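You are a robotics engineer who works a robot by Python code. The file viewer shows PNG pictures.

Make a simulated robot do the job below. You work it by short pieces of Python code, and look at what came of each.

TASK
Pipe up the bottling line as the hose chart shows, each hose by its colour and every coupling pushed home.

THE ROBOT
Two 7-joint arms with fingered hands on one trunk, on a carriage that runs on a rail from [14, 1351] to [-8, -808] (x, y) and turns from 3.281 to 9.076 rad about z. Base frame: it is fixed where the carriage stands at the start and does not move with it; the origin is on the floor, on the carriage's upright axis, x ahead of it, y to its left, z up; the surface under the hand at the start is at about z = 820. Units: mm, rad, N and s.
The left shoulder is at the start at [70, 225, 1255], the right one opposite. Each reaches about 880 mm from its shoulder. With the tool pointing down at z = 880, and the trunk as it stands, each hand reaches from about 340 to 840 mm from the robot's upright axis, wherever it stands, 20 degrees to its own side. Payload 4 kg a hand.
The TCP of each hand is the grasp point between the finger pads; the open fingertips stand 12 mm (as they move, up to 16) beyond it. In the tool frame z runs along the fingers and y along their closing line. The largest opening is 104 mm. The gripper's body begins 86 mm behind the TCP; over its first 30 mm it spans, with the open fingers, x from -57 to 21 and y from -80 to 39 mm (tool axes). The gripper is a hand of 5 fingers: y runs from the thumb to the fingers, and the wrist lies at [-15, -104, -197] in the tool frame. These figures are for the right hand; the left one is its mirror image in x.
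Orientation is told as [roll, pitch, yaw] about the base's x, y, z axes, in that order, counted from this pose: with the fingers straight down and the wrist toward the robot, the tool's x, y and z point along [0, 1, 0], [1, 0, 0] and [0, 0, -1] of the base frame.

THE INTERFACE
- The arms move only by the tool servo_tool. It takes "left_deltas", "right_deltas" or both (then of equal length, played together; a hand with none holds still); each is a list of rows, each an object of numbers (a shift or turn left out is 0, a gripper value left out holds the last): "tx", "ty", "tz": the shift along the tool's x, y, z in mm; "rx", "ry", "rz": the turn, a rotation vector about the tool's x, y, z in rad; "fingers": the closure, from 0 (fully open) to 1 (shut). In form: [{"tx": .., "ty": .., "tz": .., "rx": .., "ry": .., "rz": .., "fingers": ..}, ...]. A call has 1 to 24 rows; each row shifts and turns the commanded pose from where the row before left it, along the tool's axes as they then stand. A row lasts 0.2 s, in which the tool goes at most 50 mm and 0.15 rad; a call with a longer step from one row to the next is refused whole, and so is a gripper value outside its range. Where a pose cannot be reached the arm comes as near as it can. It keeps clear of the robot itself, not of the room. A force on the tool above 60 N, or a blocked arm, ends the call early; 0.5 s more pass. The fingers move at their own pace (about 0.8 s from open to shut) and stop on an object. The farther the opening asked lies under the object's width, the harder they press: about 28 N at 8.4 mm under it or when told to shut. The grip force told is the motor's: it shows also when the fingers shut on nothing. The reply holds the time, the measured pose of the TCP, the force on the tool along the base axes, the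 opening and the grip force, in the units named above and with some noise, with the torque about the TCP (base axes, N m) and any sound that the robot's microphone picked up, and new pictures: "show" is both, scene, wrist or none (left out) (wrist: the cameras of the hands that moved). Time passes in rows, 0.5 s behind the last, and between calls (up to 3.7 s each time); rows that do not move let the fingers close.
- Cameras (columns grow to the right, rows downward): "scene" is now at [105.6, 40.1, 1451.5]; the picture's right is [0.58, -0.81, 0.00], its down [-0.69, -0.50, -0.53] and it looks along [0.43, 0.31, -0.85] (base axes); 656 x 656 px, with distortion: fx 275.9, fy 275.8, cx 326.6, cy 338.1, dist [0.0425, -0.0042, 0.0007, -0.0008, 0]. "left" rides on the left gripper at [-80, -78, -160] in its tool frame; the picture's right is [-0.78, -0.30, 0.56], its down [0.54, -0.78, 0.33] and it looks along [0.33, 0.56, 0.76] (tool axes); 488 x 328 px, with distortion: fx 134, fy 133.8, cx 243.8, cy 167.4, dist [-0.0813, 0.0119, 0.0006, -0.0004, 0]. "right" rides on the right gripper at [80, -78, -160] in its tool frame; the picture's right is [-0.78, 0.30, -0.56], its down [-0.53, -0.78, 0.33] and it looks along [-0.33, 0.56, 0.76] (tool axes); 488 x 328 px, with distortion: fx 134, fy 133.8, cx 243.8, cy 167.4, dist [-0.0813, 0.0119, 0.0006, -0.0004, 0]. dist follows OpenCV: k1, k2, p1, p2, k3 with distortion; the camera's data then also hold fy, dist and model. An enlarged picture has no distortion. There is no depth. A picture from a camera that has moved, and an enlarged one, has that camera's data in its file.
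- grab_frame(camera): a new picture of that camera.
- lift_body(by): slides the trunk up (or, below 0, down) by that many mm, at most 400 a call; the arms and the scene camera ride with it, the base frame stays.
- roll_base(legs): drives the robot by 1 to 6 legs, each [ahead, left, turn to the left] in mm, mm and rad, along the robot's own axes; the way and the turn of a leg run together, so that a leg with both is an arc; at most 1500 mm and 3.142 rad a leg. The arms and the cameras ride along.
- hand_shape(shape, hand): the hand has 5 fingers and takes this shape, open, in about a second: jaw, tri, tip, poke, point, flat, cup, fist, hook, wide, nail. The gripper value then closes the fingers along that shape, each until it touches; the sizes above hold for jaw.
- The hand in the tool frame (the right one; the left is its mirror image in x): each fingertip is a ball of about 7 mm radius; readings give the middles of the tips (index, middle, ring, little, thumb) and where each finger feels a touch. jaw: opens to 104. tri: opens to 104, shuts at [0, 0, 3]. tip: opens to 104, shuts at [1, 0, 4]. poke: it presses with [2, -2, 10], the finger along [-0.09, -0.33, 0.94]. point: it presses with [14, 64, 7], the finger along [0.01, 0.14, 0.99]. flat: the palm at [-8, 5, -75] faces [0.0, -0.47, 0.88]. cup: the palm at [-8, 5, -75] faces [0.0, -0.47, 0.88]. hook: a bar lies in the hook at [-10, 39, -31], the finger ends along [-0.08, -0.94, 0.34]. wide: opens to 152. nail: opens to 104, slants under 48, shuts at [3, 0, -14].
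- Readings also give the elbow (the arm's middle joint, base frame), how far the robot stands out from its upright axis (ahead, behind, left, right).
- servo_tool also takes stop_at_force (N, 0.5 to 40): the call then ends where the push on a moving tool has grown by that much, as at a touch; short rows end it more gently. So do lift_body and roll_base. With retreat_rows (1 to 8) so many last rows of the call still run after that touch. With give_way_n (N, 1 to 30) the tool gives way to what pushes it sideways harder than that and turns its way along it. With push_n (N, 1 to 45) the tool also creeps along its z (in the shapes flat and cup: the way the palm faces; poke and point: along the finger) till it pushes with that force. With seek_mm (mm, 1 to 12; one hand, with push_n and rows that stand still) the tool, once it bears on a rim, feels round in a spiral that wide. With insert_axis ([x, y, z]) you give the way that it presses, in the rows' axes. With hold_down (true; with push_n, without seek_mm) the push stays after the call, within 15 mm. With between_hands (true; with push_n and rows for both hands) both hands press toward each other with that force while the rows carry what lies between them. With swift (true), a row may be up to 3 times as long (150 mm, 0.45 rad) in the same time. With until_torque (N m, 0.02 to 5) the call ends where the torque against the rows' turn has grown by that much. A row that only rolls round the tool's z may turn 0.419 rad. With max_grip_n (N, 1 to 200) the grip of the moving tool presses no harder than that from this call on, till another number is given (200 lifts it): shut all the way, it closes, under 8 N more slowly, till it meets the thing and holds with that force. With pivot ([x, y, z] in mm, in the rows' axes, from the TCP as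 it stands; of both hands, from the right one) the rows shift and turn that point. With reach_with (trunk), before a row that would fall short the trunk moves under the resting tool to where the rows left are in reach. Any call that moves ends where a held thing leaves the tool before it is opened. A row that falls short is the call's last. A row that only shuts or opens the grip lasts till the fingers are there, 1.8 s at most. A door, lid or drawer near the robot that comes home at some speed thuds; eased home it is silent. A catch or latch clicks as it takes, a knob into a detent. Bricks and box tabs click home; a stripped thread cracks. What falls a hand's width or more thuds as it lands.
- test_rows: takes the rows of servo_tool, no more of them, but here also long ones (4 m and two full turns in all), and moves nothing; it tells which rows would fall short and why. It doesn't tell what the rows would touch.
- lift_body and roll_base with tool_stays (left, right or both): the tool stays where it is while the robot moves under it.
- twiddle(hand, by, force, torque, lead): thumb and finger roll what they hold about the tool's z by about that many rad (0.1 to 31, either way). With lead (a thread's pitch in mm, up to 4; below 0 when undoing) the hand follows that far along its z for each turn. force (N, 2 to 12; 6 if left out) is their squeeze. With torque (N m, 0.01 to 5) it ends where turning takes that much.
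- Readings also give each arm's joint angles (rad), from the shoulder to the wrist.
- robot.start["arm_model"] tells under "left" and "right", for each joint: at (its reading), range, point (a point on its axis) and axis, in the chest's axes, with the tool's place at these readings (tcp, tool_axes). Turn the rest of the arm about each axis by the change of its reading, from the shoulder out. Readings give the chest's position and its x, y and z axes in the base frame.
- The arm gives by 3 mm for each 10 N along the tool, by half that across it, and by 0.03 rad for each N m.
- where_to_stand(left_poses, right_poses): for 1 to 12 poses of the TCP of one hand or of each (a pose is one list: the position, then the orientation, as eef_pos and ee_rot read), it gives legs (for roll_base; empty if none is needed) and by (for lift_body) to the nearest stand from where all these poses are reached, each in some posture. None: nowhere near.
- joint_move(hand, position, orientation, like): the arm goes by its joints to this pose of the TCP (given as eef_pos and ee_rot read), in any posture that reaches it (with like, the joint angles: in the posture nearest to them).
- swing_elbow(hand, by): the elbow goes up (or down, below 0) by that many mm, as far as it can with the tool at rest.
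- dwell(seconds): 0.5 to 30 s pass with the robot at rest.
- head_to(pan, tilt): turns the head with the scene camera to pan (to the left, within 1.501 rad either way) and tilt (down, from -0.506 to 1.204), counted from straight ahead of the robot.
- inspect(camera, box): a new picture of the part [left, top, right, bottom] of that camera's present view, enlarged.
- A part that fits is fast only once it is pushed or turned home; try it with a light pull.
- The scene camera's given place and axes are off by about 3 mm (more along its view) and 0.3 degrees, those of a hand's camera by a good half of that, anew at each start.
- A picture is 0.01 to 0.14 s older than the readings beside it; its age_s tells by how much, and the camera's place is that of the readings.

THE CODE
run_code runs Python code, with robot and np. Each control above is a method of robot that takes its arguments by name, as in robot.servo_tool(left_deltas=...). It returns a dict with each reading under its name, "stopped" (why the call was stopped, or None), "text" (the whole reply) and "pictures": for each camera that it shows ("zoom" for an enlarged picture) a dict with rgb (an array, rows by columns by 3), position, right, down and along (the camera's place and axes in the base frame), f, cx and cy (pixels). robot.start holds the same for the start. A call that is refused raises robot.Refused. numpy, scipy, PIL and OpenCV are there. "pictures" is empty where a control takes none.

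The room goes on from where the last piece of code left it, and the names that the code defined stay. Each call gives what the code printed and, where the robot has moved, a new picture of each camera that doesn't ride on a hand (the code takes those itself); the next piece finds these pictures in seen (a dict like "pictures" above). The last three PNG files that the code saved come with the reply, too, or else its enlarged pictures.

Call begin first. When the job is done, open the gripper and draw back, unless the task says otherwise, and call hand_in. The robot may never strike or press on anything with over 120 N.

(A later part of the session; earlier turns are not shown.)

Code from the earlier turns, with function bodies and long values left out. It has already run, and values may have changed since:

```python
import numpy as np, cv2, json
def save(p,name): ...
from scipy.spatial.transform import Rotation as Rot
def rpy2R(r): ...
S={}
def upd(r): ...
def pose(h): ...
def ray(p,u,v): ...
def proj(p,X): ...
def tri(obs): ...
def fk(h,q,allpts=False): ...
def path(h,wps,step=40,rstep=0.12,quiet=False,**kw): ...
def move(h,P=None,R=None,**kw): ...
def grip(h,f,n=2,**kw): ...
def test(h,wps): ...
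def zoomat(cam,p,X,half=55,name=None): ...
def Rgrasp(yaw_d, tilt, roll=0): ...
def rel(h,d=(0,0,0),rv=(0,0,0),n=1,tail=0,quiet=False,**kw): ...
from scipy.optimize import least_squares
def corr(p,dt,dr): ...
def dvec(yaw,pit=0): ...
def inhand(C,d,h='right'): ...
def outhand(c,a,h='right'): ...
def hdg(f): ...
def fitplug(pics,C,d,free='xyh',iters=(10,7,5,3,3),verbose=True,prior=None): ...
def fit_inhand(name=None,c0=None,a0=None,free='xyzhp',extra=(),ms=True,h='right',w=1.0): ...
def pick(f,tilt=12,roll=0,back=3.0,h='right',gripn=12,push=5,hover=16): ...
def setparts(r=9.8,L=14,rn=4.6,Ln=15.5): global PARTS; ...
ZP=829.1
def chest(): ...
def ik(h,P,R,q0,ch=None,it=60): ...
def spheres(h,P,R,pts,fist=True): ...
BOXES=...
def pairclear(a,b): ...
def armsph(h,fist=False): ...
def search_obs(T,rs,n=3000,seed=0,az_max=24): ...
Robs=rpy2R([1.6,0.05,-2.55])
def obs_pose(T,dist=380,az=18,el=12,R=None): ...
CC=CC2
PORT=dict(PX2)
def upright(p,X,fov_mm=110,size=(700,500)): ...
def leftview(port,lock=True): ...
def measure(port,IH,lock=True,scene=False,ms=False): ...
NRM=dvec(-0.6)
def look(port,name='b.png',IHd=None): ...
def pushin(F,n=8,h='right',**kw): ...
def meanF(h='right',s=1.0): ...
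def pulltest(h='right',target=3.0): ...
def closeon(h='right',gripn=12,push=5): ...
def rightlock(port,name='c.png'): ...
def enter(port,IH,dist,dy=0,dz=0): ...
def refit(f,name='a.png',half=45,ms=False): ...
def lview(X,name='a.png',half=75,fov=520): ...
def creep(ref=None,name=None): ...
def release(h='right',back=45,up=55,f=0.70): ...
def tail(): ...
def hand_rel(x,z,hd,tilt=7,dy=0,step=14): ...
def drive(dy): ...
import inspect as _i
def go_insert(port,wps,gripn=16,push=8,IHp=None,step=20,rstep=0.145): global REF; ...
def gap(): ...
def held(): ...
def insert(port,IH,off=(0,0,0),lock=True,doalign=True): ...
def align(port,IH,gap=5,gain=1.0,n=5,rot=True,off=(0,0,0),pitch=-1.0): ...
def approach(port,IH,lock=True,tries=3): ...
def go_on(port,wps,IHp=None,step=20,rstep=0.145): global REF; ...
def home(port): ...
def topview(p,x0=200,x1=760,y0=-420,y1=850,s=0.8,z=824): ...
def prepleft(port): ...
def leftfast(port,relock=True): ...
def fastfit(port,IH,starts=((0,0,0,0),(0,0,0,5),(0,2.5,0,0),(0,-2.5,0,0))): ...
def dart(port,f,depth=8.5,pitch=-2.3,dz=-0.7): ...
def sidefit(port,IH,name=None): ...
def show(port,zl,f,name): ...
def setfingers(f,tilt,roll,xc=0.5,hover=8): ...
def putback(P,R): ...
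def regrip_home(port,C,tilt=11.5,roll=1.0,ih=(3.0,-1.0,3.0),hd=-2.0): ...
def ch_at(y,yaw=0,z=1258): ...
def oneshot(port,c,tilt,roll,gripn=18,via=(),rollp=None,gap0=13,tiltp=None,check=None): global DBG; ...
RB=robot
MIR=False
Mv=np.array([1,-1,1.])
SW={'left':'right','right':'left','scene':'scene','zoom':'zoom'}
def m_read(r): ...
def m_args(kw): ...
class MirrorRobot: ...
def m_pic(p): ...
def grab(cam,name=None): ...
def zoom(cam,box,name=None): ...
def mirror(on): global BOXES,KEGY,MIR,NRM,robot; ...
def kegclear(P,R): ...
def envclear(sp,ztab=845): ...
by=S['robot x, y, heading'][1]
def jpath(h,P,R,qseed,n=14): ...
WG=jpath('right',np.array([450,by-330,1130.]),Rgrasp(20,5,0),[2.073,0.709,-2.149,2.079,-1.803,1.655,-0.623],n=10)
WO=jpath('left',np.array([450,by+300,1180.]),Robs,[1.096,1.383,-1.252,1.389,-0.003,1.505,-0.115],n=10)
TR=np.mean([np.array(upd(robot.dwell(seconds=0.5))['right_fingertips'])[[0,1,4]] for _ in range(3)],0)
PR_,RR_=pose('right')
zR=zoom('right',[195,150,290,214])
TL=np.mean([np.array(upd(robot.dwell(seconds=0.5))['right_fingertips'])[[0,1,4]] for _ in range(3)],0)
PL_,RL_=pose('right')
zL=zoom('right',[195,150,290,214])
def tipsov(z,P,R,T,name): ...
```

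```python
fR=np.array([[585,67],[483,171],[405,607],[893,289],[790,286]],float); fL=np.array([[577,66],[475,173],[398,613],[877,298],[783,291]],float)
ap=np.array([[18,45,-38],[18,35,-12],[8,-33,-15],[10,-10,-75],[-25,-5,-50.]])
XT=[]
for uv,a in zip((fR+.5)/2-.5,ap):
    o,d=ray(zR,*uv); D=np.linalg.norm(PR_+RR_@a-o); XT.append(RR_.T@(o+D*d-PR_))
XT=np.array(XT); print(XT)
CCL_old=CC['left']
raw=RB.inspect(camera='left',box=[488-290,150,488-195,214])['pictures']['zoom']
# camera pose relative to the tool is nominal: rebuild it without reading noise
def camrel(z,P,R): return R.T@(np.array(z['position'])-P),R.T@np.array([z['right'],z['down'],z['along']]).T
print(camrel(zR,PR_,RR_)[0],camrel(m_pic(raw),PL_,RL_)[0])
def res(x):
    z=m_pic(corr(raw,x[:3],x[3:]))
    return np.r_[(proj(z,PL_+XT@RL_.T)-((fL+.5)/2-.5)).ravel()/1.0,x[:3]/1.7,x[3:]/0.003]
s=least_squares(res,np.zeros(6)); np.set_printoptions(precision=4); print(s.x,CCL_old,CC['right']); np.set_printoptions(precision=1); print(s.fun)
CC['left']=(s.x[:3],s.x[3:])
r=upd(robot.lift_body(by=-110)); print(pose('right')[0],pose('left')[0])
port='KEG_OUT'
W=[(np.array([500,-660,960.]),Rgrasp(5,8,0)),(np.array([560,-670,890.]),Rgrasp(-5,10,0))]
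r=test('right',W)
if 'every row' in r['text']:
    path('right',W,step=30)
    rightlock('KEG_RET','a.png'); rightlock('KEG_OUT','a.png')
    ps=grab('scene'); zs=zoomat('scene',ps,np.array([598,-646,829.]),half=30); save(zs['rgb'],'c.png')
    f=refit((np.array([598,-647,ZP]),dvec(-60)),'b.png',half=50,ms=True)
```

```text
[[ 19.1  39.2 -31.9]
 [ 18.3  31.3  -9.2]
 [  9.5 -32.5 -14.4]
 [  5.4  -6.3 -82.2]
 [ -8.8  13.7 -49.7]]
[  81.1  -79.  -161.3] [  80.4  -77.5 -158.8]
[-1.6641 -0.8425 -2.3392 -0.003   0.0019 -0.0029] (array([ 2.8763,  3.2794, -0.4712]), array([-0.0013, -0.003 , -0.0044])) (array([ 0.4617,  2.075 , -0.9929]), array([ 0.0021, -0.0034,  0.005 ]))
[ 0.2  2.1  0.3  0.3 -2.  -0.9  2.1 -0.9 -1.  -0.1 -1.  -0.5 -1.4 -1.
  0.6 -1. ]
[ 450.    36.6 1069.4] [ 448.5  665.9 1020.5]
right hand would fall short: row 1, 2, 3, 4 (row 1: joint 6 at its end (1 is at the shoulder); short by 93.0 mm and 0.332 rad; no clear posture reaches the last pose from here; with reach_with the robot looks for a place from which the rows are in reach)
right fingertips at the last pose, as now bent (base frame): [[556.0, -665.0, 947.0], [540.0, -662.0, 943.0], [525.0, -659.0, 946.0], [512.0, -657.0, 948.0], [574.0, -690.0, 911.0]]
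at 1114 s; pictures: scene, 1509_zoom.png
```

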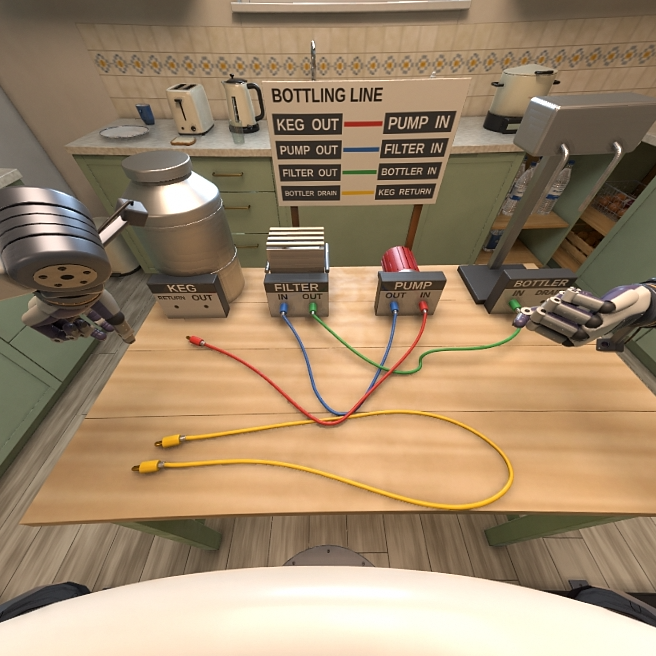

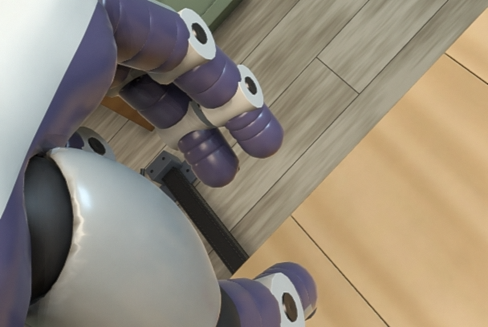

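```python
print(S['right_elbow'])
r=upd(robot.swing_elbow(hand='right',by=120)); print(S['right_elbow'],S['right_joint angles'],r['stopped'])
r=test('right',W)
if 'every row' in r['text']:
    path('right',W,step=30); print(S['right_joint angles'])
    rightlock('KEG_RET','a.png'); rightlock('KEG_OUT','a.png')
    ps=grab('scene'); zs=zoomat('scene',ps,np.array([598,-646,829.]),half=30); save(zs['rgb'],'c.png')
    f=refit((np.array([598,-647,ZP]),dvec(-60)),'b.png',half=50,ms=True)
```

```text
[116.6, -229.7, 1149.3]
[123.0, -228.7, 1180.8] [2.182, 1.4, -2.473, 1.686, 0.106, 1.429, -0.368] None
right hand would fall short: row 1, 2, 3, 4 (row 1: joint 6 at its end (1 is at the shoulder); short by 93.0 mm and 0.332 rad; no clear posture reaches the last pose from here; with reach_with the robot looks for a place from which the rows are in reach)
right fingertips at the last pose, as now bent (base frame): [[557.0, -665.0, 947.0], [541.0, -662.0, 944.0], [526.0, -658.0, 947.0], [513.0, -656.0, 949.0], [575.0, -690.0, 911.0]]
at 1115 s; pictures: scene
```

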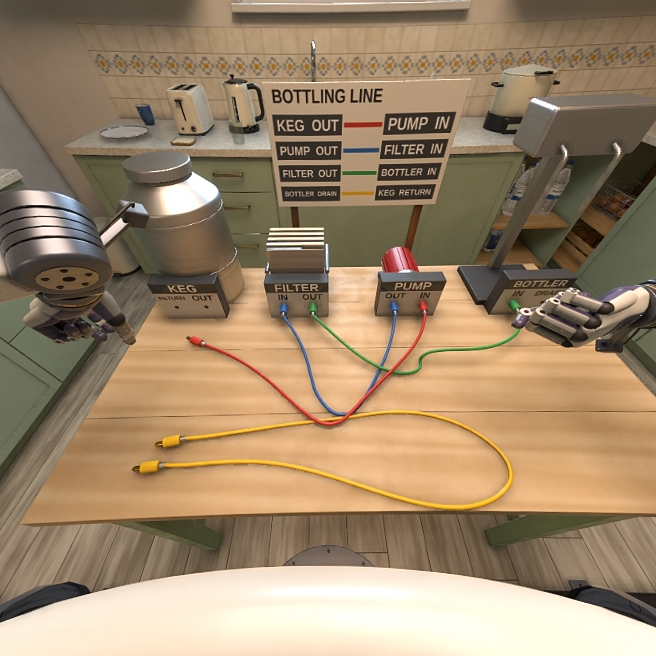

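```python
def pose(h):
    assert MIR==isinstance(robot,MirrorRobot),'call mirror() first'
    return np.array(S[h+'_eef_pos'],float), rpy2R(S[h+'_ee_rot'])
mirror(True); upd(robot.dwell(seconds=0.5))
print(pose('right')[0],pose('left')[0],S['robot x, y, heading'],PORT['KEG_OUT'],NRM)
r=upd(robot.swing_elbow(hand='left',by=-60)); print(S['left_elbow'],S['left_joint angles'],r['stopped'])
print(S['right_elbow'],S['right_joint angles'])
r=upd(robot.swing_elbow(hand='right',by=90)); print(S['right_elbow'],S['right_joint angles'],r['stopped'])
r=test('right',W)
if 'every row' in r['text']:
    path('right',W,step=30); print(S['right_joint angles'])
    rightlock('KEG_RET','a.png'); rightlock('KEG_OUT','a.png')
    ps=grab('scene'); zs=zoomat('scene',ps,np.array([598,-646,829.]),half=30); save(zs['rgb'],'c.png')
    f=refit((np.array([598,-647,ZP]),dvec(-60)),'b.png',half=50,ms=True)
```

```text
[ 448.7 -664.6 1020.7] [ 450.6  -35.3 1068.7] [6.0, -335.5, 0.026] [ 687.7 -636.6  863.9] [1. 0. 0.]
[115.0, 229.9, 1130.5] [1.182, 1.457, -1.325, 1.689, -0.045, 1.424, -0.195] None
[228.2, -860.7, 1196.8] [1.944, 1.178, -1.733, 2.283, -1.89, 1.995, -0.892]
[207.8, -839.6, 1288.6] [2.536, 1.026, -2.416, 2.281, -1.737, 1.693, -0.819] None
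every row is in reach
left fingertips at the last pose, as now bent (base frame): [[568.0, 695.0, 887.0], [551.0, 693.0, 885.0], [527.0, 661.0, 939.0], [514.0, 659.0, 944.0], [563.0, 647.0, 887.0]]
right pos [ 560.6 -671.5  890.3] rpy [0.176, -0.002, -1.656] F [0.2, -0.5, 0.0] w 31.9 g 0.1 stop: None
[1.894, 0.789, -2.225, 1.784, -1.881, 1.616, -0.414]
hole by right cam - model [-0.  -0.9  0. ]
hole by right cam - model [ 0.4 -0.5  0. ]
score 19.8 fit [ 597.2 -648.7  829.1] yaw -67.0 pitch 0.0 med res 0.52 n 77
at 1121 s; pictures: scene, a.png, c.png, b.png
```

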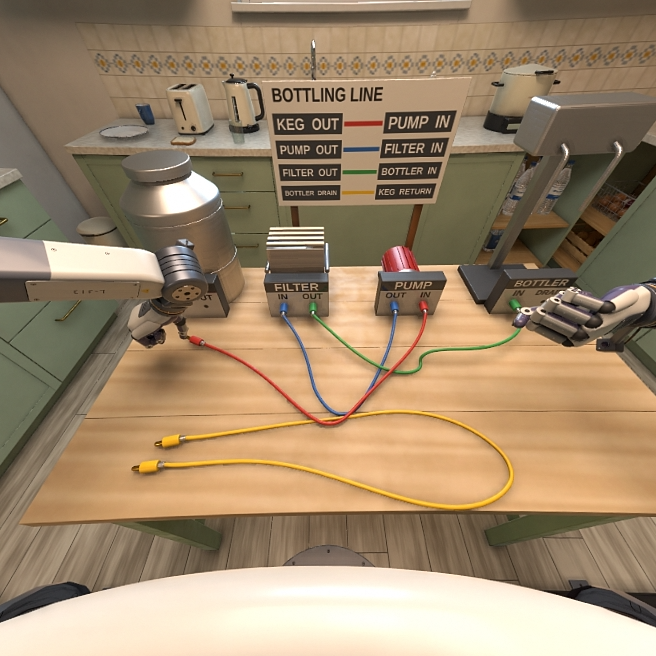

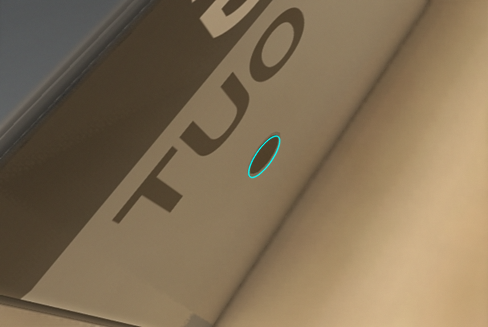

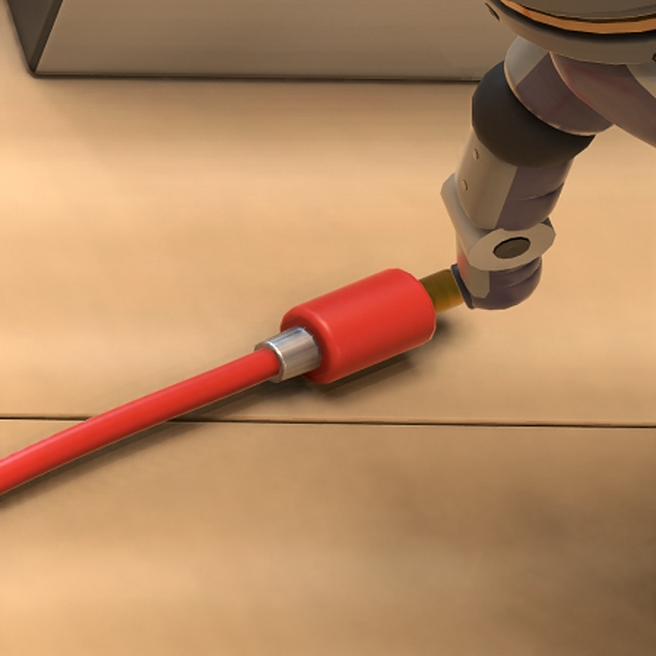

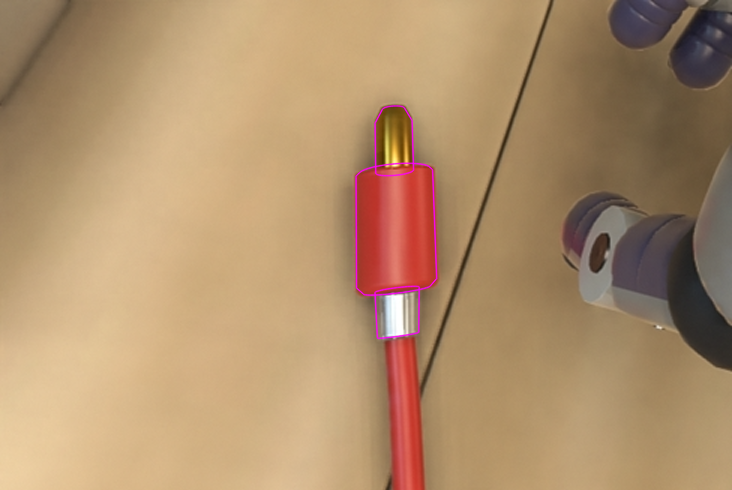

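```python
mirror(True)
Pl,Rl,ql=obs_pose(PORT[port]-[12,0,0],dist=420,az=18,el=10)
r=test('left',[(Pl+[0,130,50],Rl),(Pl,Rl)])
hd=-51; fd=(f[0],dvec(hd)); Rq=Rgrasp(hd,14,0); Pq=np.array([*f[0][:2],833])
W=[(Pq+[-20,0,30],Rq),(Pq,Rq),(np.array([600,-640,836.]),Rgrasp(-20,12,0)),(np.array([610,-636,836.]),Rgrasp(8,12,0)),(np.array([604,-636,835.]),Rgrasp(-12,12,0))]
r2=test('right',W); print([round(kegclear(*w)) for w in W])
if 'every row' in r['text'] and 'every row' in r2['text']:
    path('left',[(Pl+[0,130,50],Rl),(Pl,Rl)],step=45)
    lview(f[0],'b.png',half=40,fov=180)
    move('right',*W[0],step=20,quiet=True)
    r=pick(fd,tilt=14,roll=0,back=0.5,hover=14,push=4)
    f1=refit(f,'a.png',half=42,ms=True); inhand(*f1)
```

```text
obs [ 567.6 -419.9 1017.5] cam [ 547.9 -243.2  936.9] q [1.38, 0.54, -1.65, 1.56, 0.07, 0.63, -0.35] env 60 pair 85 img [0.73, -0.01]
every row is in reach
right fingertips at the last pose, as now bent (base frame): [[540.0, 368.0, 1012.0], [541.0, 368.0, 1028.0], [539.0, 362.0, 1042.0], [537.0, 358.0, 1054.0], [543.0, 413.0, 998.0]]
every row is in reach
left fingertips at the last pose, as now bent (base frame): [[609.0, 660.0, 832.0], [592.0, 655.0, 830.0], [571.0, 621.0, 883.0], [558.0, 618.0, 887.0], [610.0, 612.0, 832.0]]
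[30, 11, 47, 88, 59]
left pos [ 568.3 -417.8 1018.1] rpy [1.603, 0.05, -2.547] F [1.0, 1.4, -0.4] w 0.0 g 0.0 stop: None
xy error [-1.9  1. ]
right pos [ 597.2 -650.1  833.6] rpy [0.242, 0.006, -2.463] F [-0.3, 0.5, 1.5] w 32.0 g 0.0 stop: stopped in row 8 (left hand): the force on the tool changed by as much as was asked; the commanded pose now lies on the row's line, as far along as the tool got
    right_touch: [-, [12.5, 19.8, 12.0], -, -, -]
right pos [ 597.6 -649.8  833.8] rpy [0.244, 0.004, -2.463] F [-1.8, 1.2, 3.8] w 31.8 g 0.0 stop: None
    right_touch: [-, [11.3, 21.5, 12.2], -, -, -]
tips tool [[8.7, 22.7, 4.7], [-8.2, 21.9, 2.8], [-0.6, -23.8, 2.7]] z [831.3 829.  831.1]
in hand [-2.2 -0.4  4.3] tilt 14.0 skew -0.1
score 16.2 fit [ 597.3 -648.4  829.1] yaw -68.5 pitch 0.0 med res 0.47 n 83
in hand [-2.4 -0.6  4.2] tilt 13.9 skew 17.4
at 1132 s; pictures: scene, b.png, a.png
```

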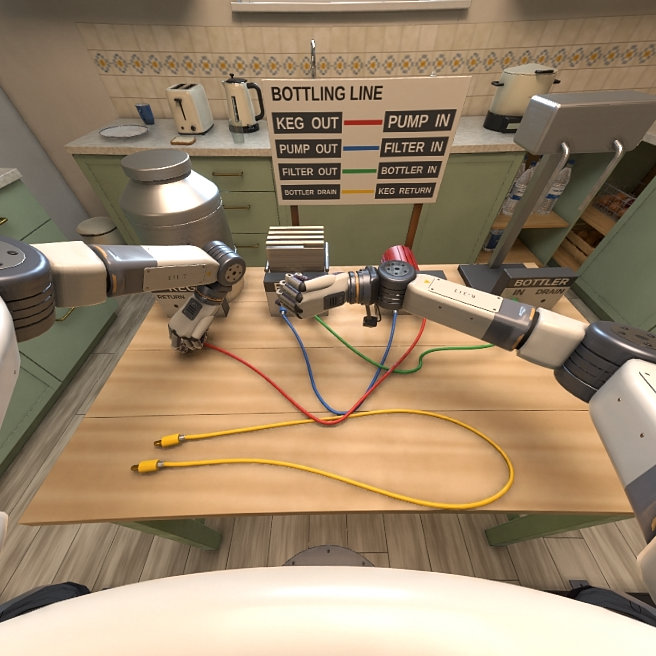

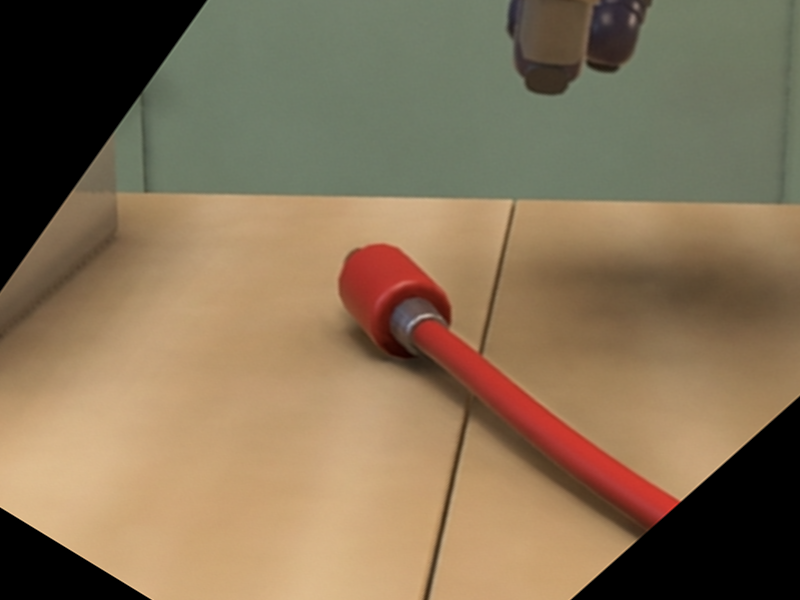

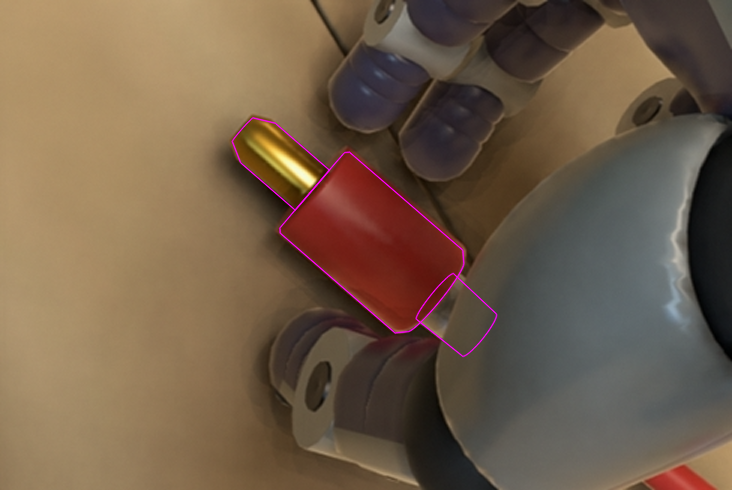

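```python
mirror(True)
P,R=pose('right'); rel('right',R@np.array([-2.2,0,0])*[1,1,0]+[0,0,1.5],n=1,quiet=True)
closeon(gripn=10,push=4)
if held():
    r=path('right',W[2:],step=10,rstep=0.1); print(gap())
    r=rel('right',(0,0,-3),n=3,stop_at_force=3,quiet=True)
    grip('right',0.72,n=3,max_grip_n=200)
    P,R=pose('right'); f=refit((np.array([P[0],P[1],ZP]),dvec(-30)),'a.png',half=42,ms=True); inhand(*f); print(S['right_touch'])
    ps=grab('scene'); save(topview(ps,y0=-850,y1=100),'c.png')
```

```text
right pos [ 596.  -649.7  835.5] rpy [0.244, 0.002, -2.463] F [-2.5, -0.6, 4.7] w 32.3 g 0.1 stop: None
    right_touch: [-, [12.4, 22.3, 12.1], -, -, -]
tips tool [[8.7, 22.7, 4.7], [-9.4, 22.5, 4.2], [-0.6, -23.8, 2.7]] z [833.  829.1 832.8]
right pos [ 595.5 -649.2  834.2] rpy [0.246, 0.004, -2.461] F [-0.4, -1.2, 2.7] w 18.0 g 10.0 stop: None
    right_touch: [[-8.5, 11.2, 4.4], [10.1, 7.1, 5.5], -, -, [1.0, -10.0, 1.8]]
tips tool [[8.2, 16.1, 3.4], [-8.7, 12.0, 2.5], [-0.5, -15.7, 3.8]] z [832.8 829.6 830.5]
right pos [ 604.8 -635.9  834.6] rpy [0.212, 0.003, -1.777] F [1.7, 0.2, 2.0] w 15.9 g 9.8 stop: None
    right_touch: [[-8.4, 10.7, 5.4], [8.2, 8.4, 5.1], -, -, [0.8, -11.1, 2.7]]
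29.65
right pos [ 604.5 -635.6  834.7] rpy [0.212, 0.001, -1.779] F [-1.1, -0.7, 3.0] w 15.9 g 9.2 stop: stopped in row 3 (left hand): the force on the tool changed by as much as was asked; the commanded pose now lies on the row's line, as far along as the tool got
    right_touch: [[-8.3, 9.7, 4.7], [8.6, 8.2, 6.6], -, -, [1.1, -9.8, 2.3]]
right pos [ 604.8 -635.6  834.7] rpy [0.212, 0.001, -1.777] F [0.1, -1.2, 0.7] w 27.7 g 2.6 stop: None
    right_touch: [[-10.1, 15.6, 4.3], [12.9, 20.3, 11.0], -, -, [5.0, -11.8, 1.7]]
score 9.0 fit [ 601.6 -639.2  829.1] yaw -50.6 pitch 0.0 med res 0.52 n 47
in hand [-3.5  4.2  5. ] tilt 12.1 skew 38.8
[[10.1, 15.6, 4.3], [-12.9, 20.3, 11.0], None, None, [-5.0, -11.8, 1.7]]
at 1142 s; pictures: scene, a.png, c.png
```

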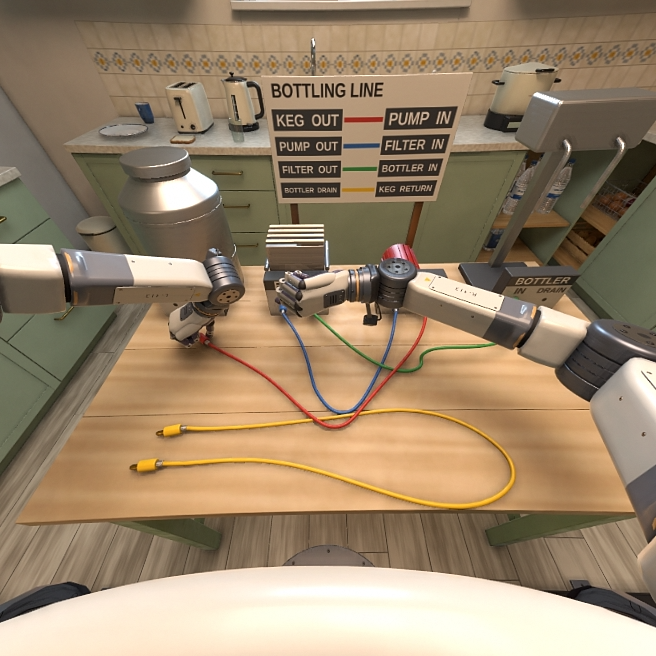

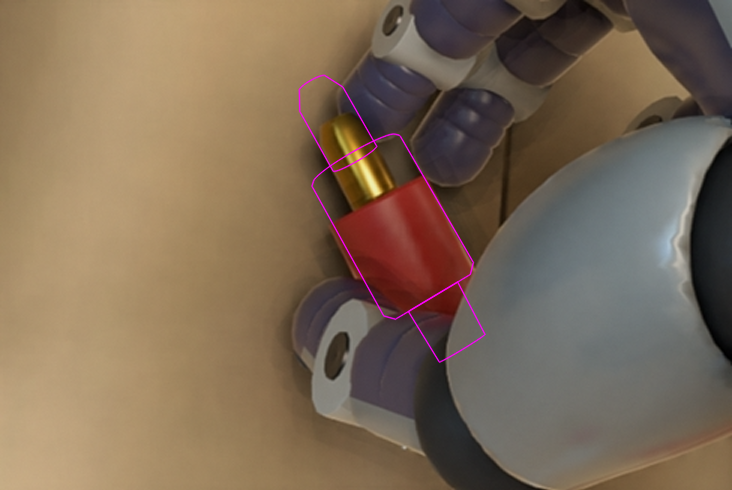

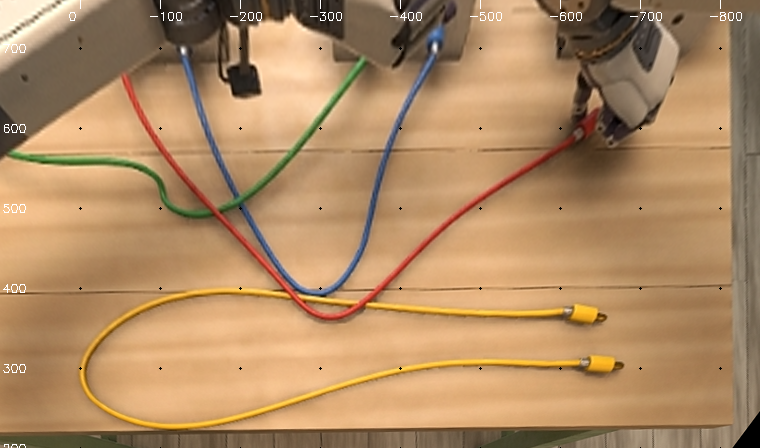

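```python
mirror(True)
ph=grab('right'); zh=zoomat('right',ph,f[0],half=42)
f=fitplug([zh],f[0]-10*f[1],f[1]); inhand(*f)
hd=-45; Rq=Rgrasp(hd,14,0); Pq=np.array([*f[0][:2],836.5]); print('keg',kegclear(Pq,Rq))
move('right',Pq,Rq,step=4,rstep=0.07,quiet=True)
f=refit((f[0],dvec(-58)),'a.png',half=42,ms=True); c,a=inhand(*f)
P,R=pose('right'); rel('right',R@np.array([c[0],c[1],0])*[1,1,0],n=2,quiet=True)
closeon(gripn=10,push=4)
if held():
    move('right',np.array([556,-636,836.]),Rgrasp(-55,12,0),step=10,rstep=0.1)
    r=rel('right',(0,0,-3),n=3,stop_at_force=3,quiet=True)
    grip('right',0.70,n=2,max_grip_n=200); rel('right',(0,0,14),n=2,quiet=True)
    f=refit((np.array([556,-636,ZP]),dvec(-65)),'b.png',half=45,ms=True)
    Rp=Rgrasp(hdg(f),8.5,1.6); Pp=np.array([*f[0][:2],833]); print('keg',kegclear(Pp,Rp))
```

```text
fit [ 596.5 -632.5  829.1] yaw -50.6 pitch 0.0 med res 0.51 n 59
in hand [-9.8 -1.3  3.6] tilt 12.1 skew 38.8
keg 24.013905417536108
score 14.2 fit [ 595.3 -630.6  829.1] yaw -62.0 pitch 0.0 med res 0.56 n 67
in hand [-4.2 -1.6  5.7] tilt 13.8 skew 17.0
right pos [ 595.7 -630.8  834.4] rpy [0.24, -0.003, -2.355] F [0.3, -0.2, 5.7] w 30.8 g 0.1 stop: None
    right_touch: [-, [13.1, 18.9, 11.4], -, -, -]
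tips tool [[9.1, 22.3, 3.8], [-9.2, 21.8, 3.0], [0.3, -23.1, 2.8]] z [832.9 829.4 831.7]
right pos [ 595.6 -630.8  833.9] rpy [0.24, -0.001, -2.354] F [1.7, -3.0, 2.8] w 18.7 g 9.6 stop: None
    right_touch: [[-8.0, 10.2, 3.0], [9.7, 6.7, 5.6], -, -, [1.6, -11.8, 1.7]]
tips tool [[8.1, 15.0, 4.0], [-8.9, 11.3, 2.9], [0.1, -16.1, 1.8]] z [832.  829.  832.2]
right pos [ 554.3 -634.5  833.5] rpy [0.207, 0.003, -2.53] F [0.2, -0.1, 0.7] w 16.1 g 7.1 stop: None
    right_touch: [[-7.4, 9.3, 3.8], [8.2, 6.2, 3.6], -, -, [0.9, -12.1, 2.5]]
right pos [ 555.  -633.8  833.7] rpy [0.207, 0.001, -2.53] F [0.0, 0.1, 0.6] w 16.1 g 9.1 stop: stopped in row 3 (left hand): the force on the tool changed by as much as was asked; the commanded pose now lies on the row's line, as far along as the tool got
    right_touch: [[-9.0, 9.2, 4.2], [7.9, 6.0, 3.3], -, -, [1.2, -11.9, 2.2]]
right pos [ 554.7 -634.7  834.3] rpy [0.207, 0.001, -2.53] F [-0.9, -1.1, 2.3] w 32.8 g 0.0 stop: None
    right_touch: [-, [12.7, 23.3, 11.4], -, -, -]
score 14.1 fit [ 556.5 -630.8  829.1] yaw -74.8 pitch 0.0 med res 0.47 n 75
keg 33.77370364188815
at 1154 s; pictures: scene, a.png, b.png
```

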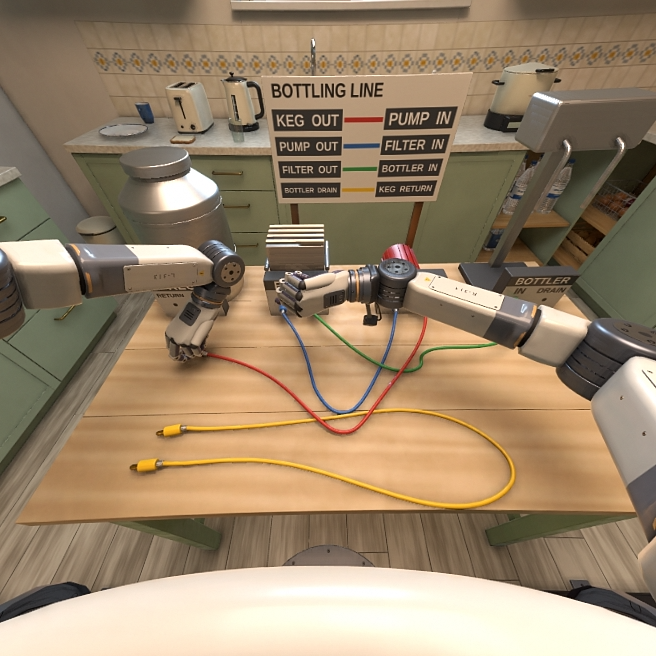

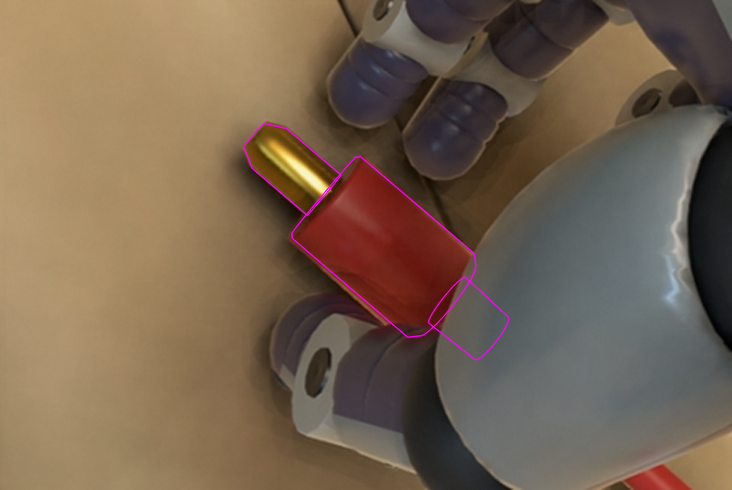

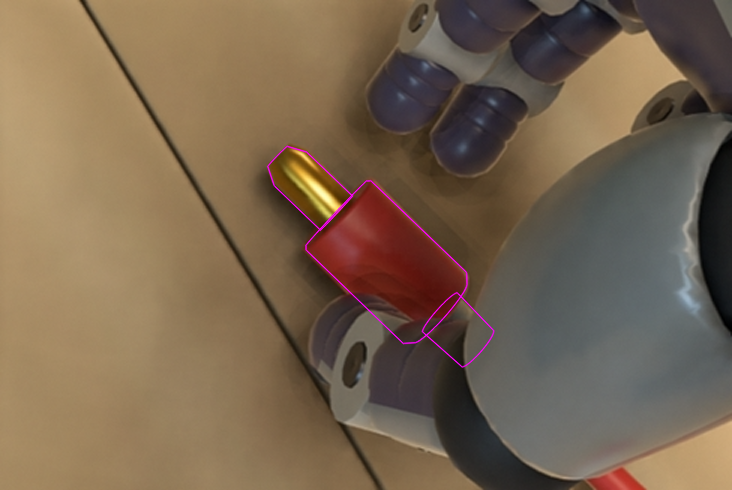

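```python
mirror(True)
TILT,ROLL=8.0,1.6; Rp=Rgrasp(hdg(f),TILT,ROLL)
R1=Rgrasp(0.5,7.5,3); P1=PORT[port]-13*NRM-R1@np.array([31.5,-2,8.])
via=[(np.array([580,-634,852.]),Rgrasp(-32,9,2))]
W=[(Pp+[0,0,15],Rp),(Pp,Rp)]+via+[(P1,R1),(P1+25*NRM,Rgrasp(0.5,4,3))]
r=test('right',W); q=np.array(S['right_joint angles']); spL=armsph('left',True)
for P,R in W:
    q2,pts=ik('right',P,R,q)
    if q2 is None: print('no ik'); continue
    q=q2; print(np.round(q,2).tolist(),'pair %.0f keg %.0f'%(pairclear(spheres('right',P,R,pts),spL),kegclear(P,R)))
if 'every row' in r['text']:
    c=setfingers(f,TILT,ROLL,xc=1.5,hover=10)
    prepleft(port)
```

```text
every row is in reach
left fingertips at the last pose, as now bent (base frame): [[675.0, 662.0, 866.0], [659.0, 662.0, 864.0], [638.0, 630.0, 920.0], [626.0, 627.0, 925.0], [667.0, 617.0, 863.0]]
[1.6, 0.54, -1.98, 1.12, -1.28, 1.91, 0.35] pair 105 keg 33
[1.57, 0.53, -1.99, 1.11, -1.29, 1.88, 0.34] pair 105 keg 33
[1.69, 0.56, -2.08, 1.4, -1.64, 1.8, -0.13] pair 42 keg 39
[1.75, 0.56, -2.14, 1.41, -1.89, 1.59, -0.64] pair 52 keg 44
[1.72, 0.49, -2.12, 1.22, -1.84, 1.59, -0.78] pair 69 keg 21
xy error [-1.4  1.3]
right pos [ 556.7 -629.6  832.8] rpy [0.137, -0.029, -2.877] F [-0.2, -0.2, -0.7] w 31.8 g 0.1 stop: stopped in row 7 (left hand): the force on the tool changed by as much as was asked; the commanded pose now lies on the row's line, as far along as the tool got
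right pos [ 556.8 -630.1  832.4] rpy [0.134, -0.025, -2.874] F [0.1, 1.1, 5.0] w 32.6 g 0.0 stop: None
    right_touch: [-, [13.0, 21.5, 12.4], -, -, [5.9, -24.7, 11.2]]
tips tool [[7.9, 22.1, 3.1], [-9.2, 23.3, 3.3], [-1.8, -22.9, 2.5]] z [830.9 828.5 829.1]
in hand [0.1 0.4 3.4] tilt 7.7 skew 0.1
score 14.3 fit [ 556.3 -630.4  829.1] yaw -76.7 pitch 0.0 med res 0.47 n 70
in hand [-0.3  0.5  3.3] tilt 7.7 skew 2.0
shifted [-1.6  1.4  1.5]
score 13.3 fit [ 556.2 -630.7  829.1] yaw -77.0 pitch 0.0 med res 0.58 n 69
in hand [ 1.3 -0.3  4. ] tilt 7.9 skew 2.2
left lock [-0.7 -0.3  0.2]
at 1161 s; pictures: scene, c.png, b.png
```

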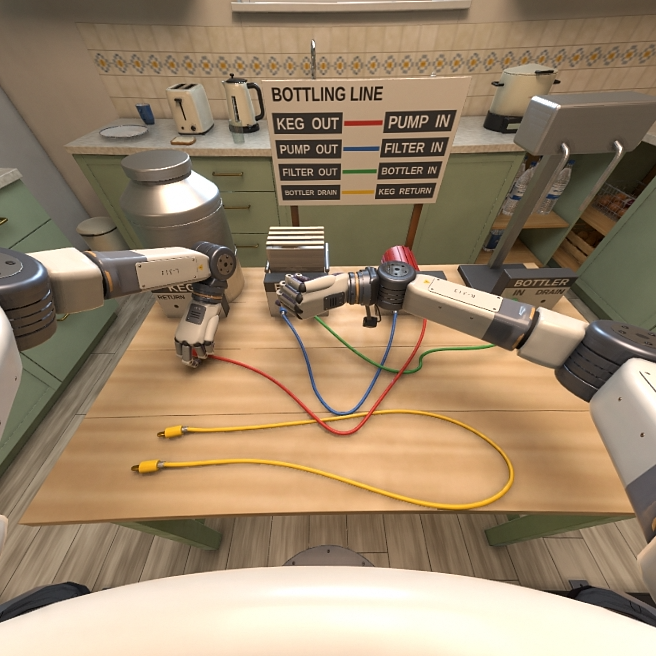

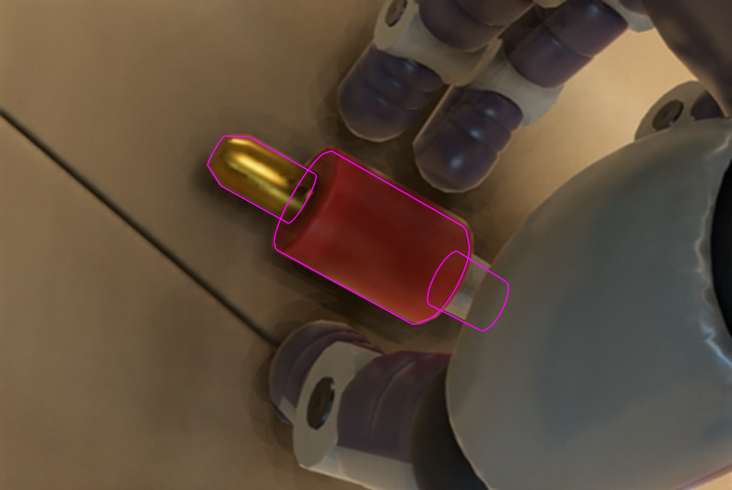

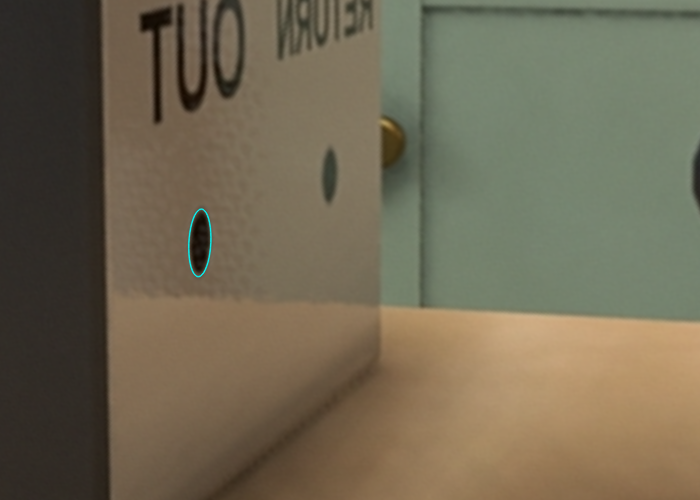

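```python
mirror(True)
def dartgoal(port,f,depth=8.5,pitch=-2.3):
    P,R=pose('right'); C,d=f; tip=C+30*d; pit=np.radians(pitch); tgt=NRM*np.cos(pit)+np.array([0,0,np.sin(pit)])
    dR=Rot.from_rotvec(np.cross(d,tgt)).as_matrix(); return PORT[port]+(depth+3)*NRM+dR@(P-tip),dR@R
src=_i.getsource(oneshot).replace("or e[0]>-4:","or e[0]>-4 or (check and check(*dartgoal(port,f))<2):")
exec(src)
res=oneshot(port,c,TILT,ROLL,via=via,rollp=3,gap0=13,tiltp=8,check=kegclear); print(res)
```

```text
right pos [ 555.9 -628.9  832.7] rpy [0.136, -0.029, -2.877] F [0.8, -0.8, 6.5] w 31.7 g 0.0 stop: None
    right_touch: [-, [13.1, 20.9, 12.0], -, -, [4.9, -25.4, 11.3]]
tips tool [[7.9, 22.1, 3.1], [-8.0, 22.0, 3.4], [-0.4, -23.7, 3.3]] z [831.3 828.9 828.7]
right pos [ 555.6 -628.6  830.7] rpy [0.136, -0.03, -2.876] F [0.8, 0.6, 2.9] w 16.6 g 17.9 stop: None
    right_touch: [[-8.0, 8.3, 4.1], [9.1, 8.1, 4.1], -, -, [-0.1, -10.4, 3.8]]
tips tool [[9.2, 13.1, 2.9], [-7.8, 14.3, 3.1], [0.1, -14.8, 4.0]] z [829.5 827.  826.3]
right pos [ 641.6 -639.5  868. ] rpy [0.145, -0.057, -1.564] F [-0.5, 0.3, 0.0] w 14.0 g 18.0 stop: None
    right_touch: [[-9.7, 8.9, 4.1], [7.6, 7.4, 3.5], -, -, [-1.2, -9.3, 2.9]]
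fit [ 644.9 -641.6  864.6] yaw -2.7 pitch 6.6 med res 0.49 n 131
in hand [2.7 1.9 4. ] tilt 1.9 skew 3.5
t 3.0 score 28.4 tip-port [-13.   -6.4   4.1]
right pos [ 661.8 -635.9  866.8] rpy [-0.012, -0.049, -1.498] F [-3.5, -1.7, -0.4] w 13.4 g 17.7 stop: None
    right_touch: [[-9.1, 9.9, 4.5], [7.2, 7.9, 3.9], -, -, [0.5, -10.4, 3.1]]
by reading tip-port [ 6.9 -0.9 -2.3]
t 7.0
clear 25.665914333671623
side view: tip-port [ 6.4 -0.9 -0.7] pitch 2.4
raised 1.3126087496246523
side view: tip-port [ 6.6 -0.9 -0.9] pitch 0.6
right pos [ 665.7 -635.6  866.9] rpy [-0.01, -0.048, -1.499] F [-7.0, -3.8, -1.9] w 13.0 g 24.6 stop: None
    right_touch: [[-8.6, 10.0, 4.4], [9.2, 8.8, 3.1], -, -, [1.2, -8.6, 2.5]]
moved [4.6 0.9 0.1] mean [-5.14, -2.67, -1.56]
chest position: [2.3, 335.1, 1149.2]
chest axes: [[0.9996, -0.0295, 0.0009], [0.0295, 0.9996, -0.0006], [-0.0009, 0.0006, 1.0]]
head pan, tilt: [0.002, 0.848]
side view: tip-port [ 5.7 -0.6 -1.2] pitch -0.6
(array([ 5.7, -0.6, -1.2]), np.float64(-0.5972824551785862), (array([ 663.4, -637.5,  863. ]), array([ 1.,  0., -0.])))
at 1173 s; pictures: scene, a.png, b.png, c.png
```

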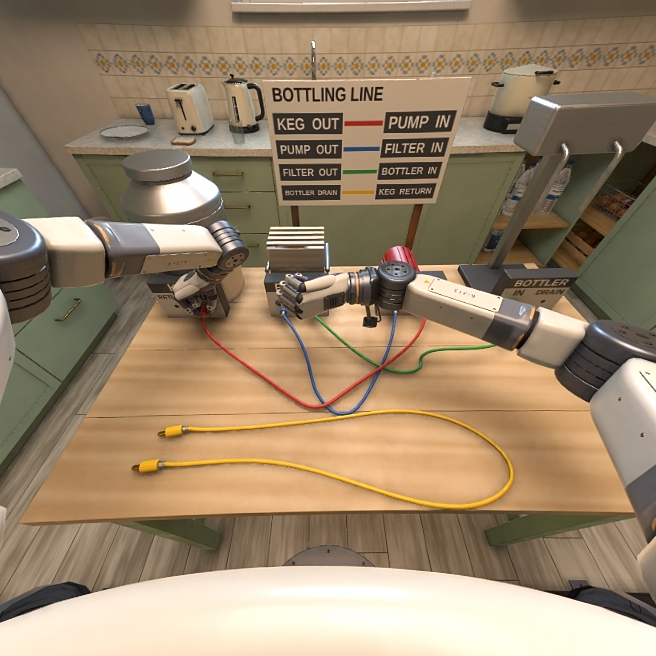

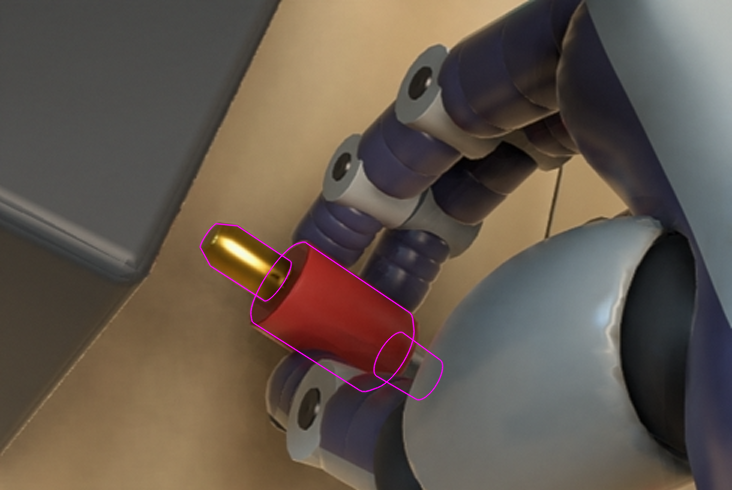

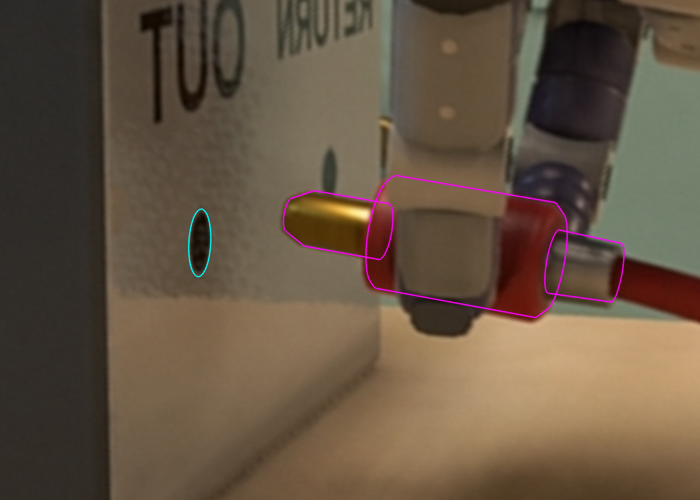

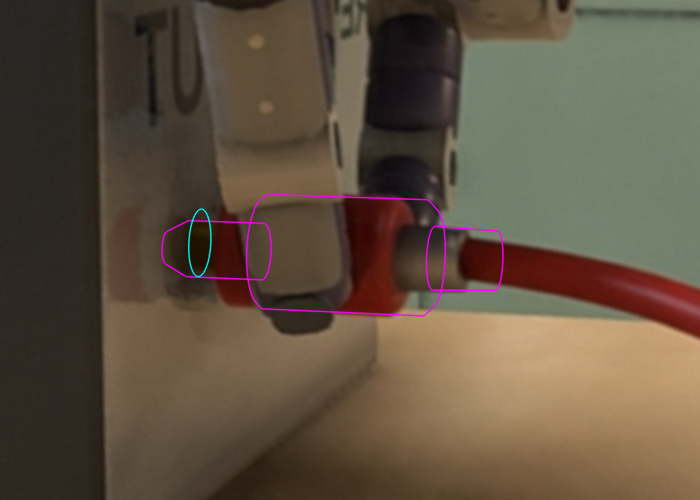

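```python
mirror(True)
def relax():
    for i in range(8):
        F=meanF('right',0.5); print('F',F,pose('right')[0])
        if F[0]>-0.8 and abs(F[1])<1.5 and abs(F[2])<1.5: break
        d=-min(max(-F[0]*0.2,0.0),2.5)
        rel('right',NRM*d+np.array([0,np.clip(F[1]*0.15,-.7,.7),np.clip(F[2]*0.15,-.7,.7)]),n=1,quiet=True)
relax()
C,d=outhand(*DBG['IH']); dep=(C+30*d-PORT[port])@NRM; print('depth by reading',dep,C)
z2=leftfast(port,True); f2=fitplug([z2],PORT[port]+(dep-30)*NRM,NRM,'xz',iters=(4,3)); show(port,z2,f2,'b.png'); print((f2[0]+30*NRM-PORT[port]))
```

```text
F [-7.3 -3.1 -1.5] [ 665.8 -635.6  866.8]
F [-5.3 -1.8 -1.4] [ 665.9 -635.9  866.7]
F [-3.7 -1.8 -1.5] [ 665.8 -635.9  866.7]
F [-1.  -2.2 -0.5] [ 665.6 -635.8  866.5]
F [-1.2 -2.2 -0.5] [ 665.6 -635.8  866.5]
F [ 0.5 -2.3 -0.4] [ 666.1 -636.   867.6]
F [ 0.  -1.6 -0.1] [ 666.2 -636.3  867.4]
F [ 0.1 -1.4 -0.1] [ 666.2 -636.4  867.4]
depth by reading 11.341925220601766 [ 669.1 -638.3  863.5]
fit [ 667.3 -636.8  863.4] yaw 0.6 pitch 0.0 med res 0.60 n 49
[ 9.6  0.1 -0.5]
at 1180 s; pictures: scene, b.png
```

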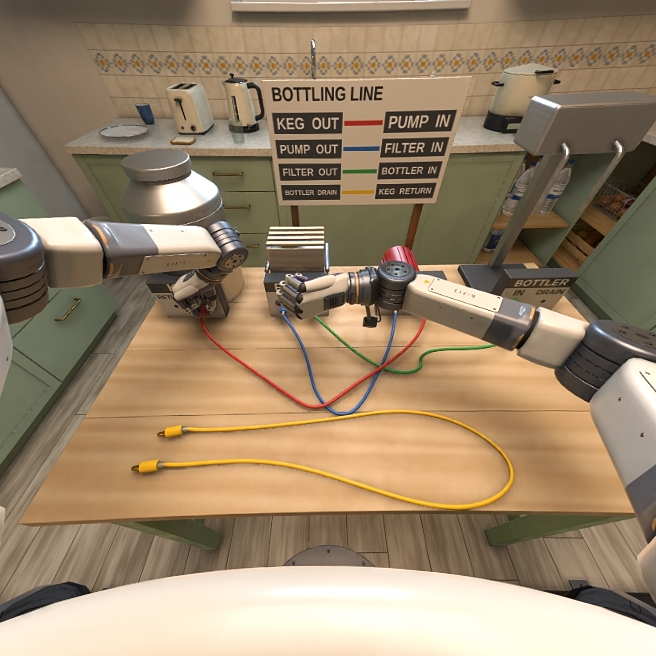

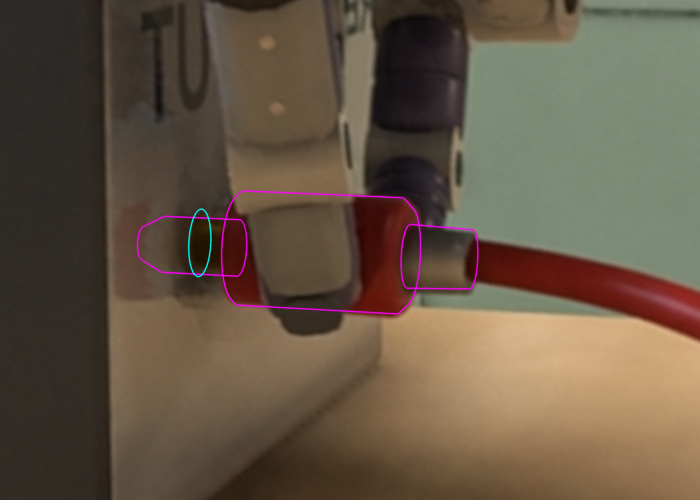

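```python
mirror(True)
C=PORT[port]+(9.6-30)*NRM; C[1]=-637.5
ok=regrip_home(port,C,tilt=11.5,roll=2.0,ih=(2.5,0.0,3.0),hd=-1.0); print(ok)
```

```text
right pos [ 664.9 -636.1  867.9] rpy [-0.01, -0.046, -1.49] F [-0.5, 0.4, 0.9] w 24.2 g 0.0 stop: None
    right_touch: [[-18.9, 33.6, -49.3], -, -, -, -]
err [-0.8  0.3 -0.2]
right pos [ 665.1 -637.   866.6] rpy [0.198, -0.037, -1.594] F [0.2, 0.9, 0.5] w 11.8 g 25.3 stop: None
    right_touch: [[-9.2, 8.9, 4.1], [8.9, 8.6, 2.4], -, -, [0.5, -10.2, 3.5]]
gap 28.05
right pos [ 667.8 -638.4  867.3] rpy [0.195, -0.036, -1.595] F [-8.0, 0.6, 1.1] w 11.5 g 24.9 stop: None
    right_touch: [[-9.8, 8.2, 3.6], [10.4, 9.1, 2.9], -, -, [2.4, -9.7, 3.2]]
moved [ 2.7 -1.4  0.7] mean [-5.66, 0.11, 0.32]
chest position: [2.1, 334.5, 1150.2]
chest axes: [[0.9996, -0.0296, 0.0012], [0.0296, 0.9996, 0.0], [-0.0012, 0.0, 1.0]]
head pan, tilt: [0.002, 0.848]
right pos [ 673.4 -636.2  866.5] rpy [0.193, -0.038, -1.598] F [-14.4, -0.1, 2.0] w 12.1 g 24.9 stop: None
    right_touch: [[-8.7, 7.8, 4.7], [10.7, 9.3, 2.0], -, -, [2.6, -9.3, 2.1]]
    heard: snap
moved [ 5.6  2.2 -0.8] mean [-13.76, -0.25, 0.34]
chest axes: [[0.9996, -0.0297, 0.002], [0.0297, 0.9996, 0.0001], [-0.002, -0.0001, 1.0]]
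head pan, tilt: [0.002, 0.848]
heard: snap
True
at 1189 s; pictures: scene, a.png, c.png
```

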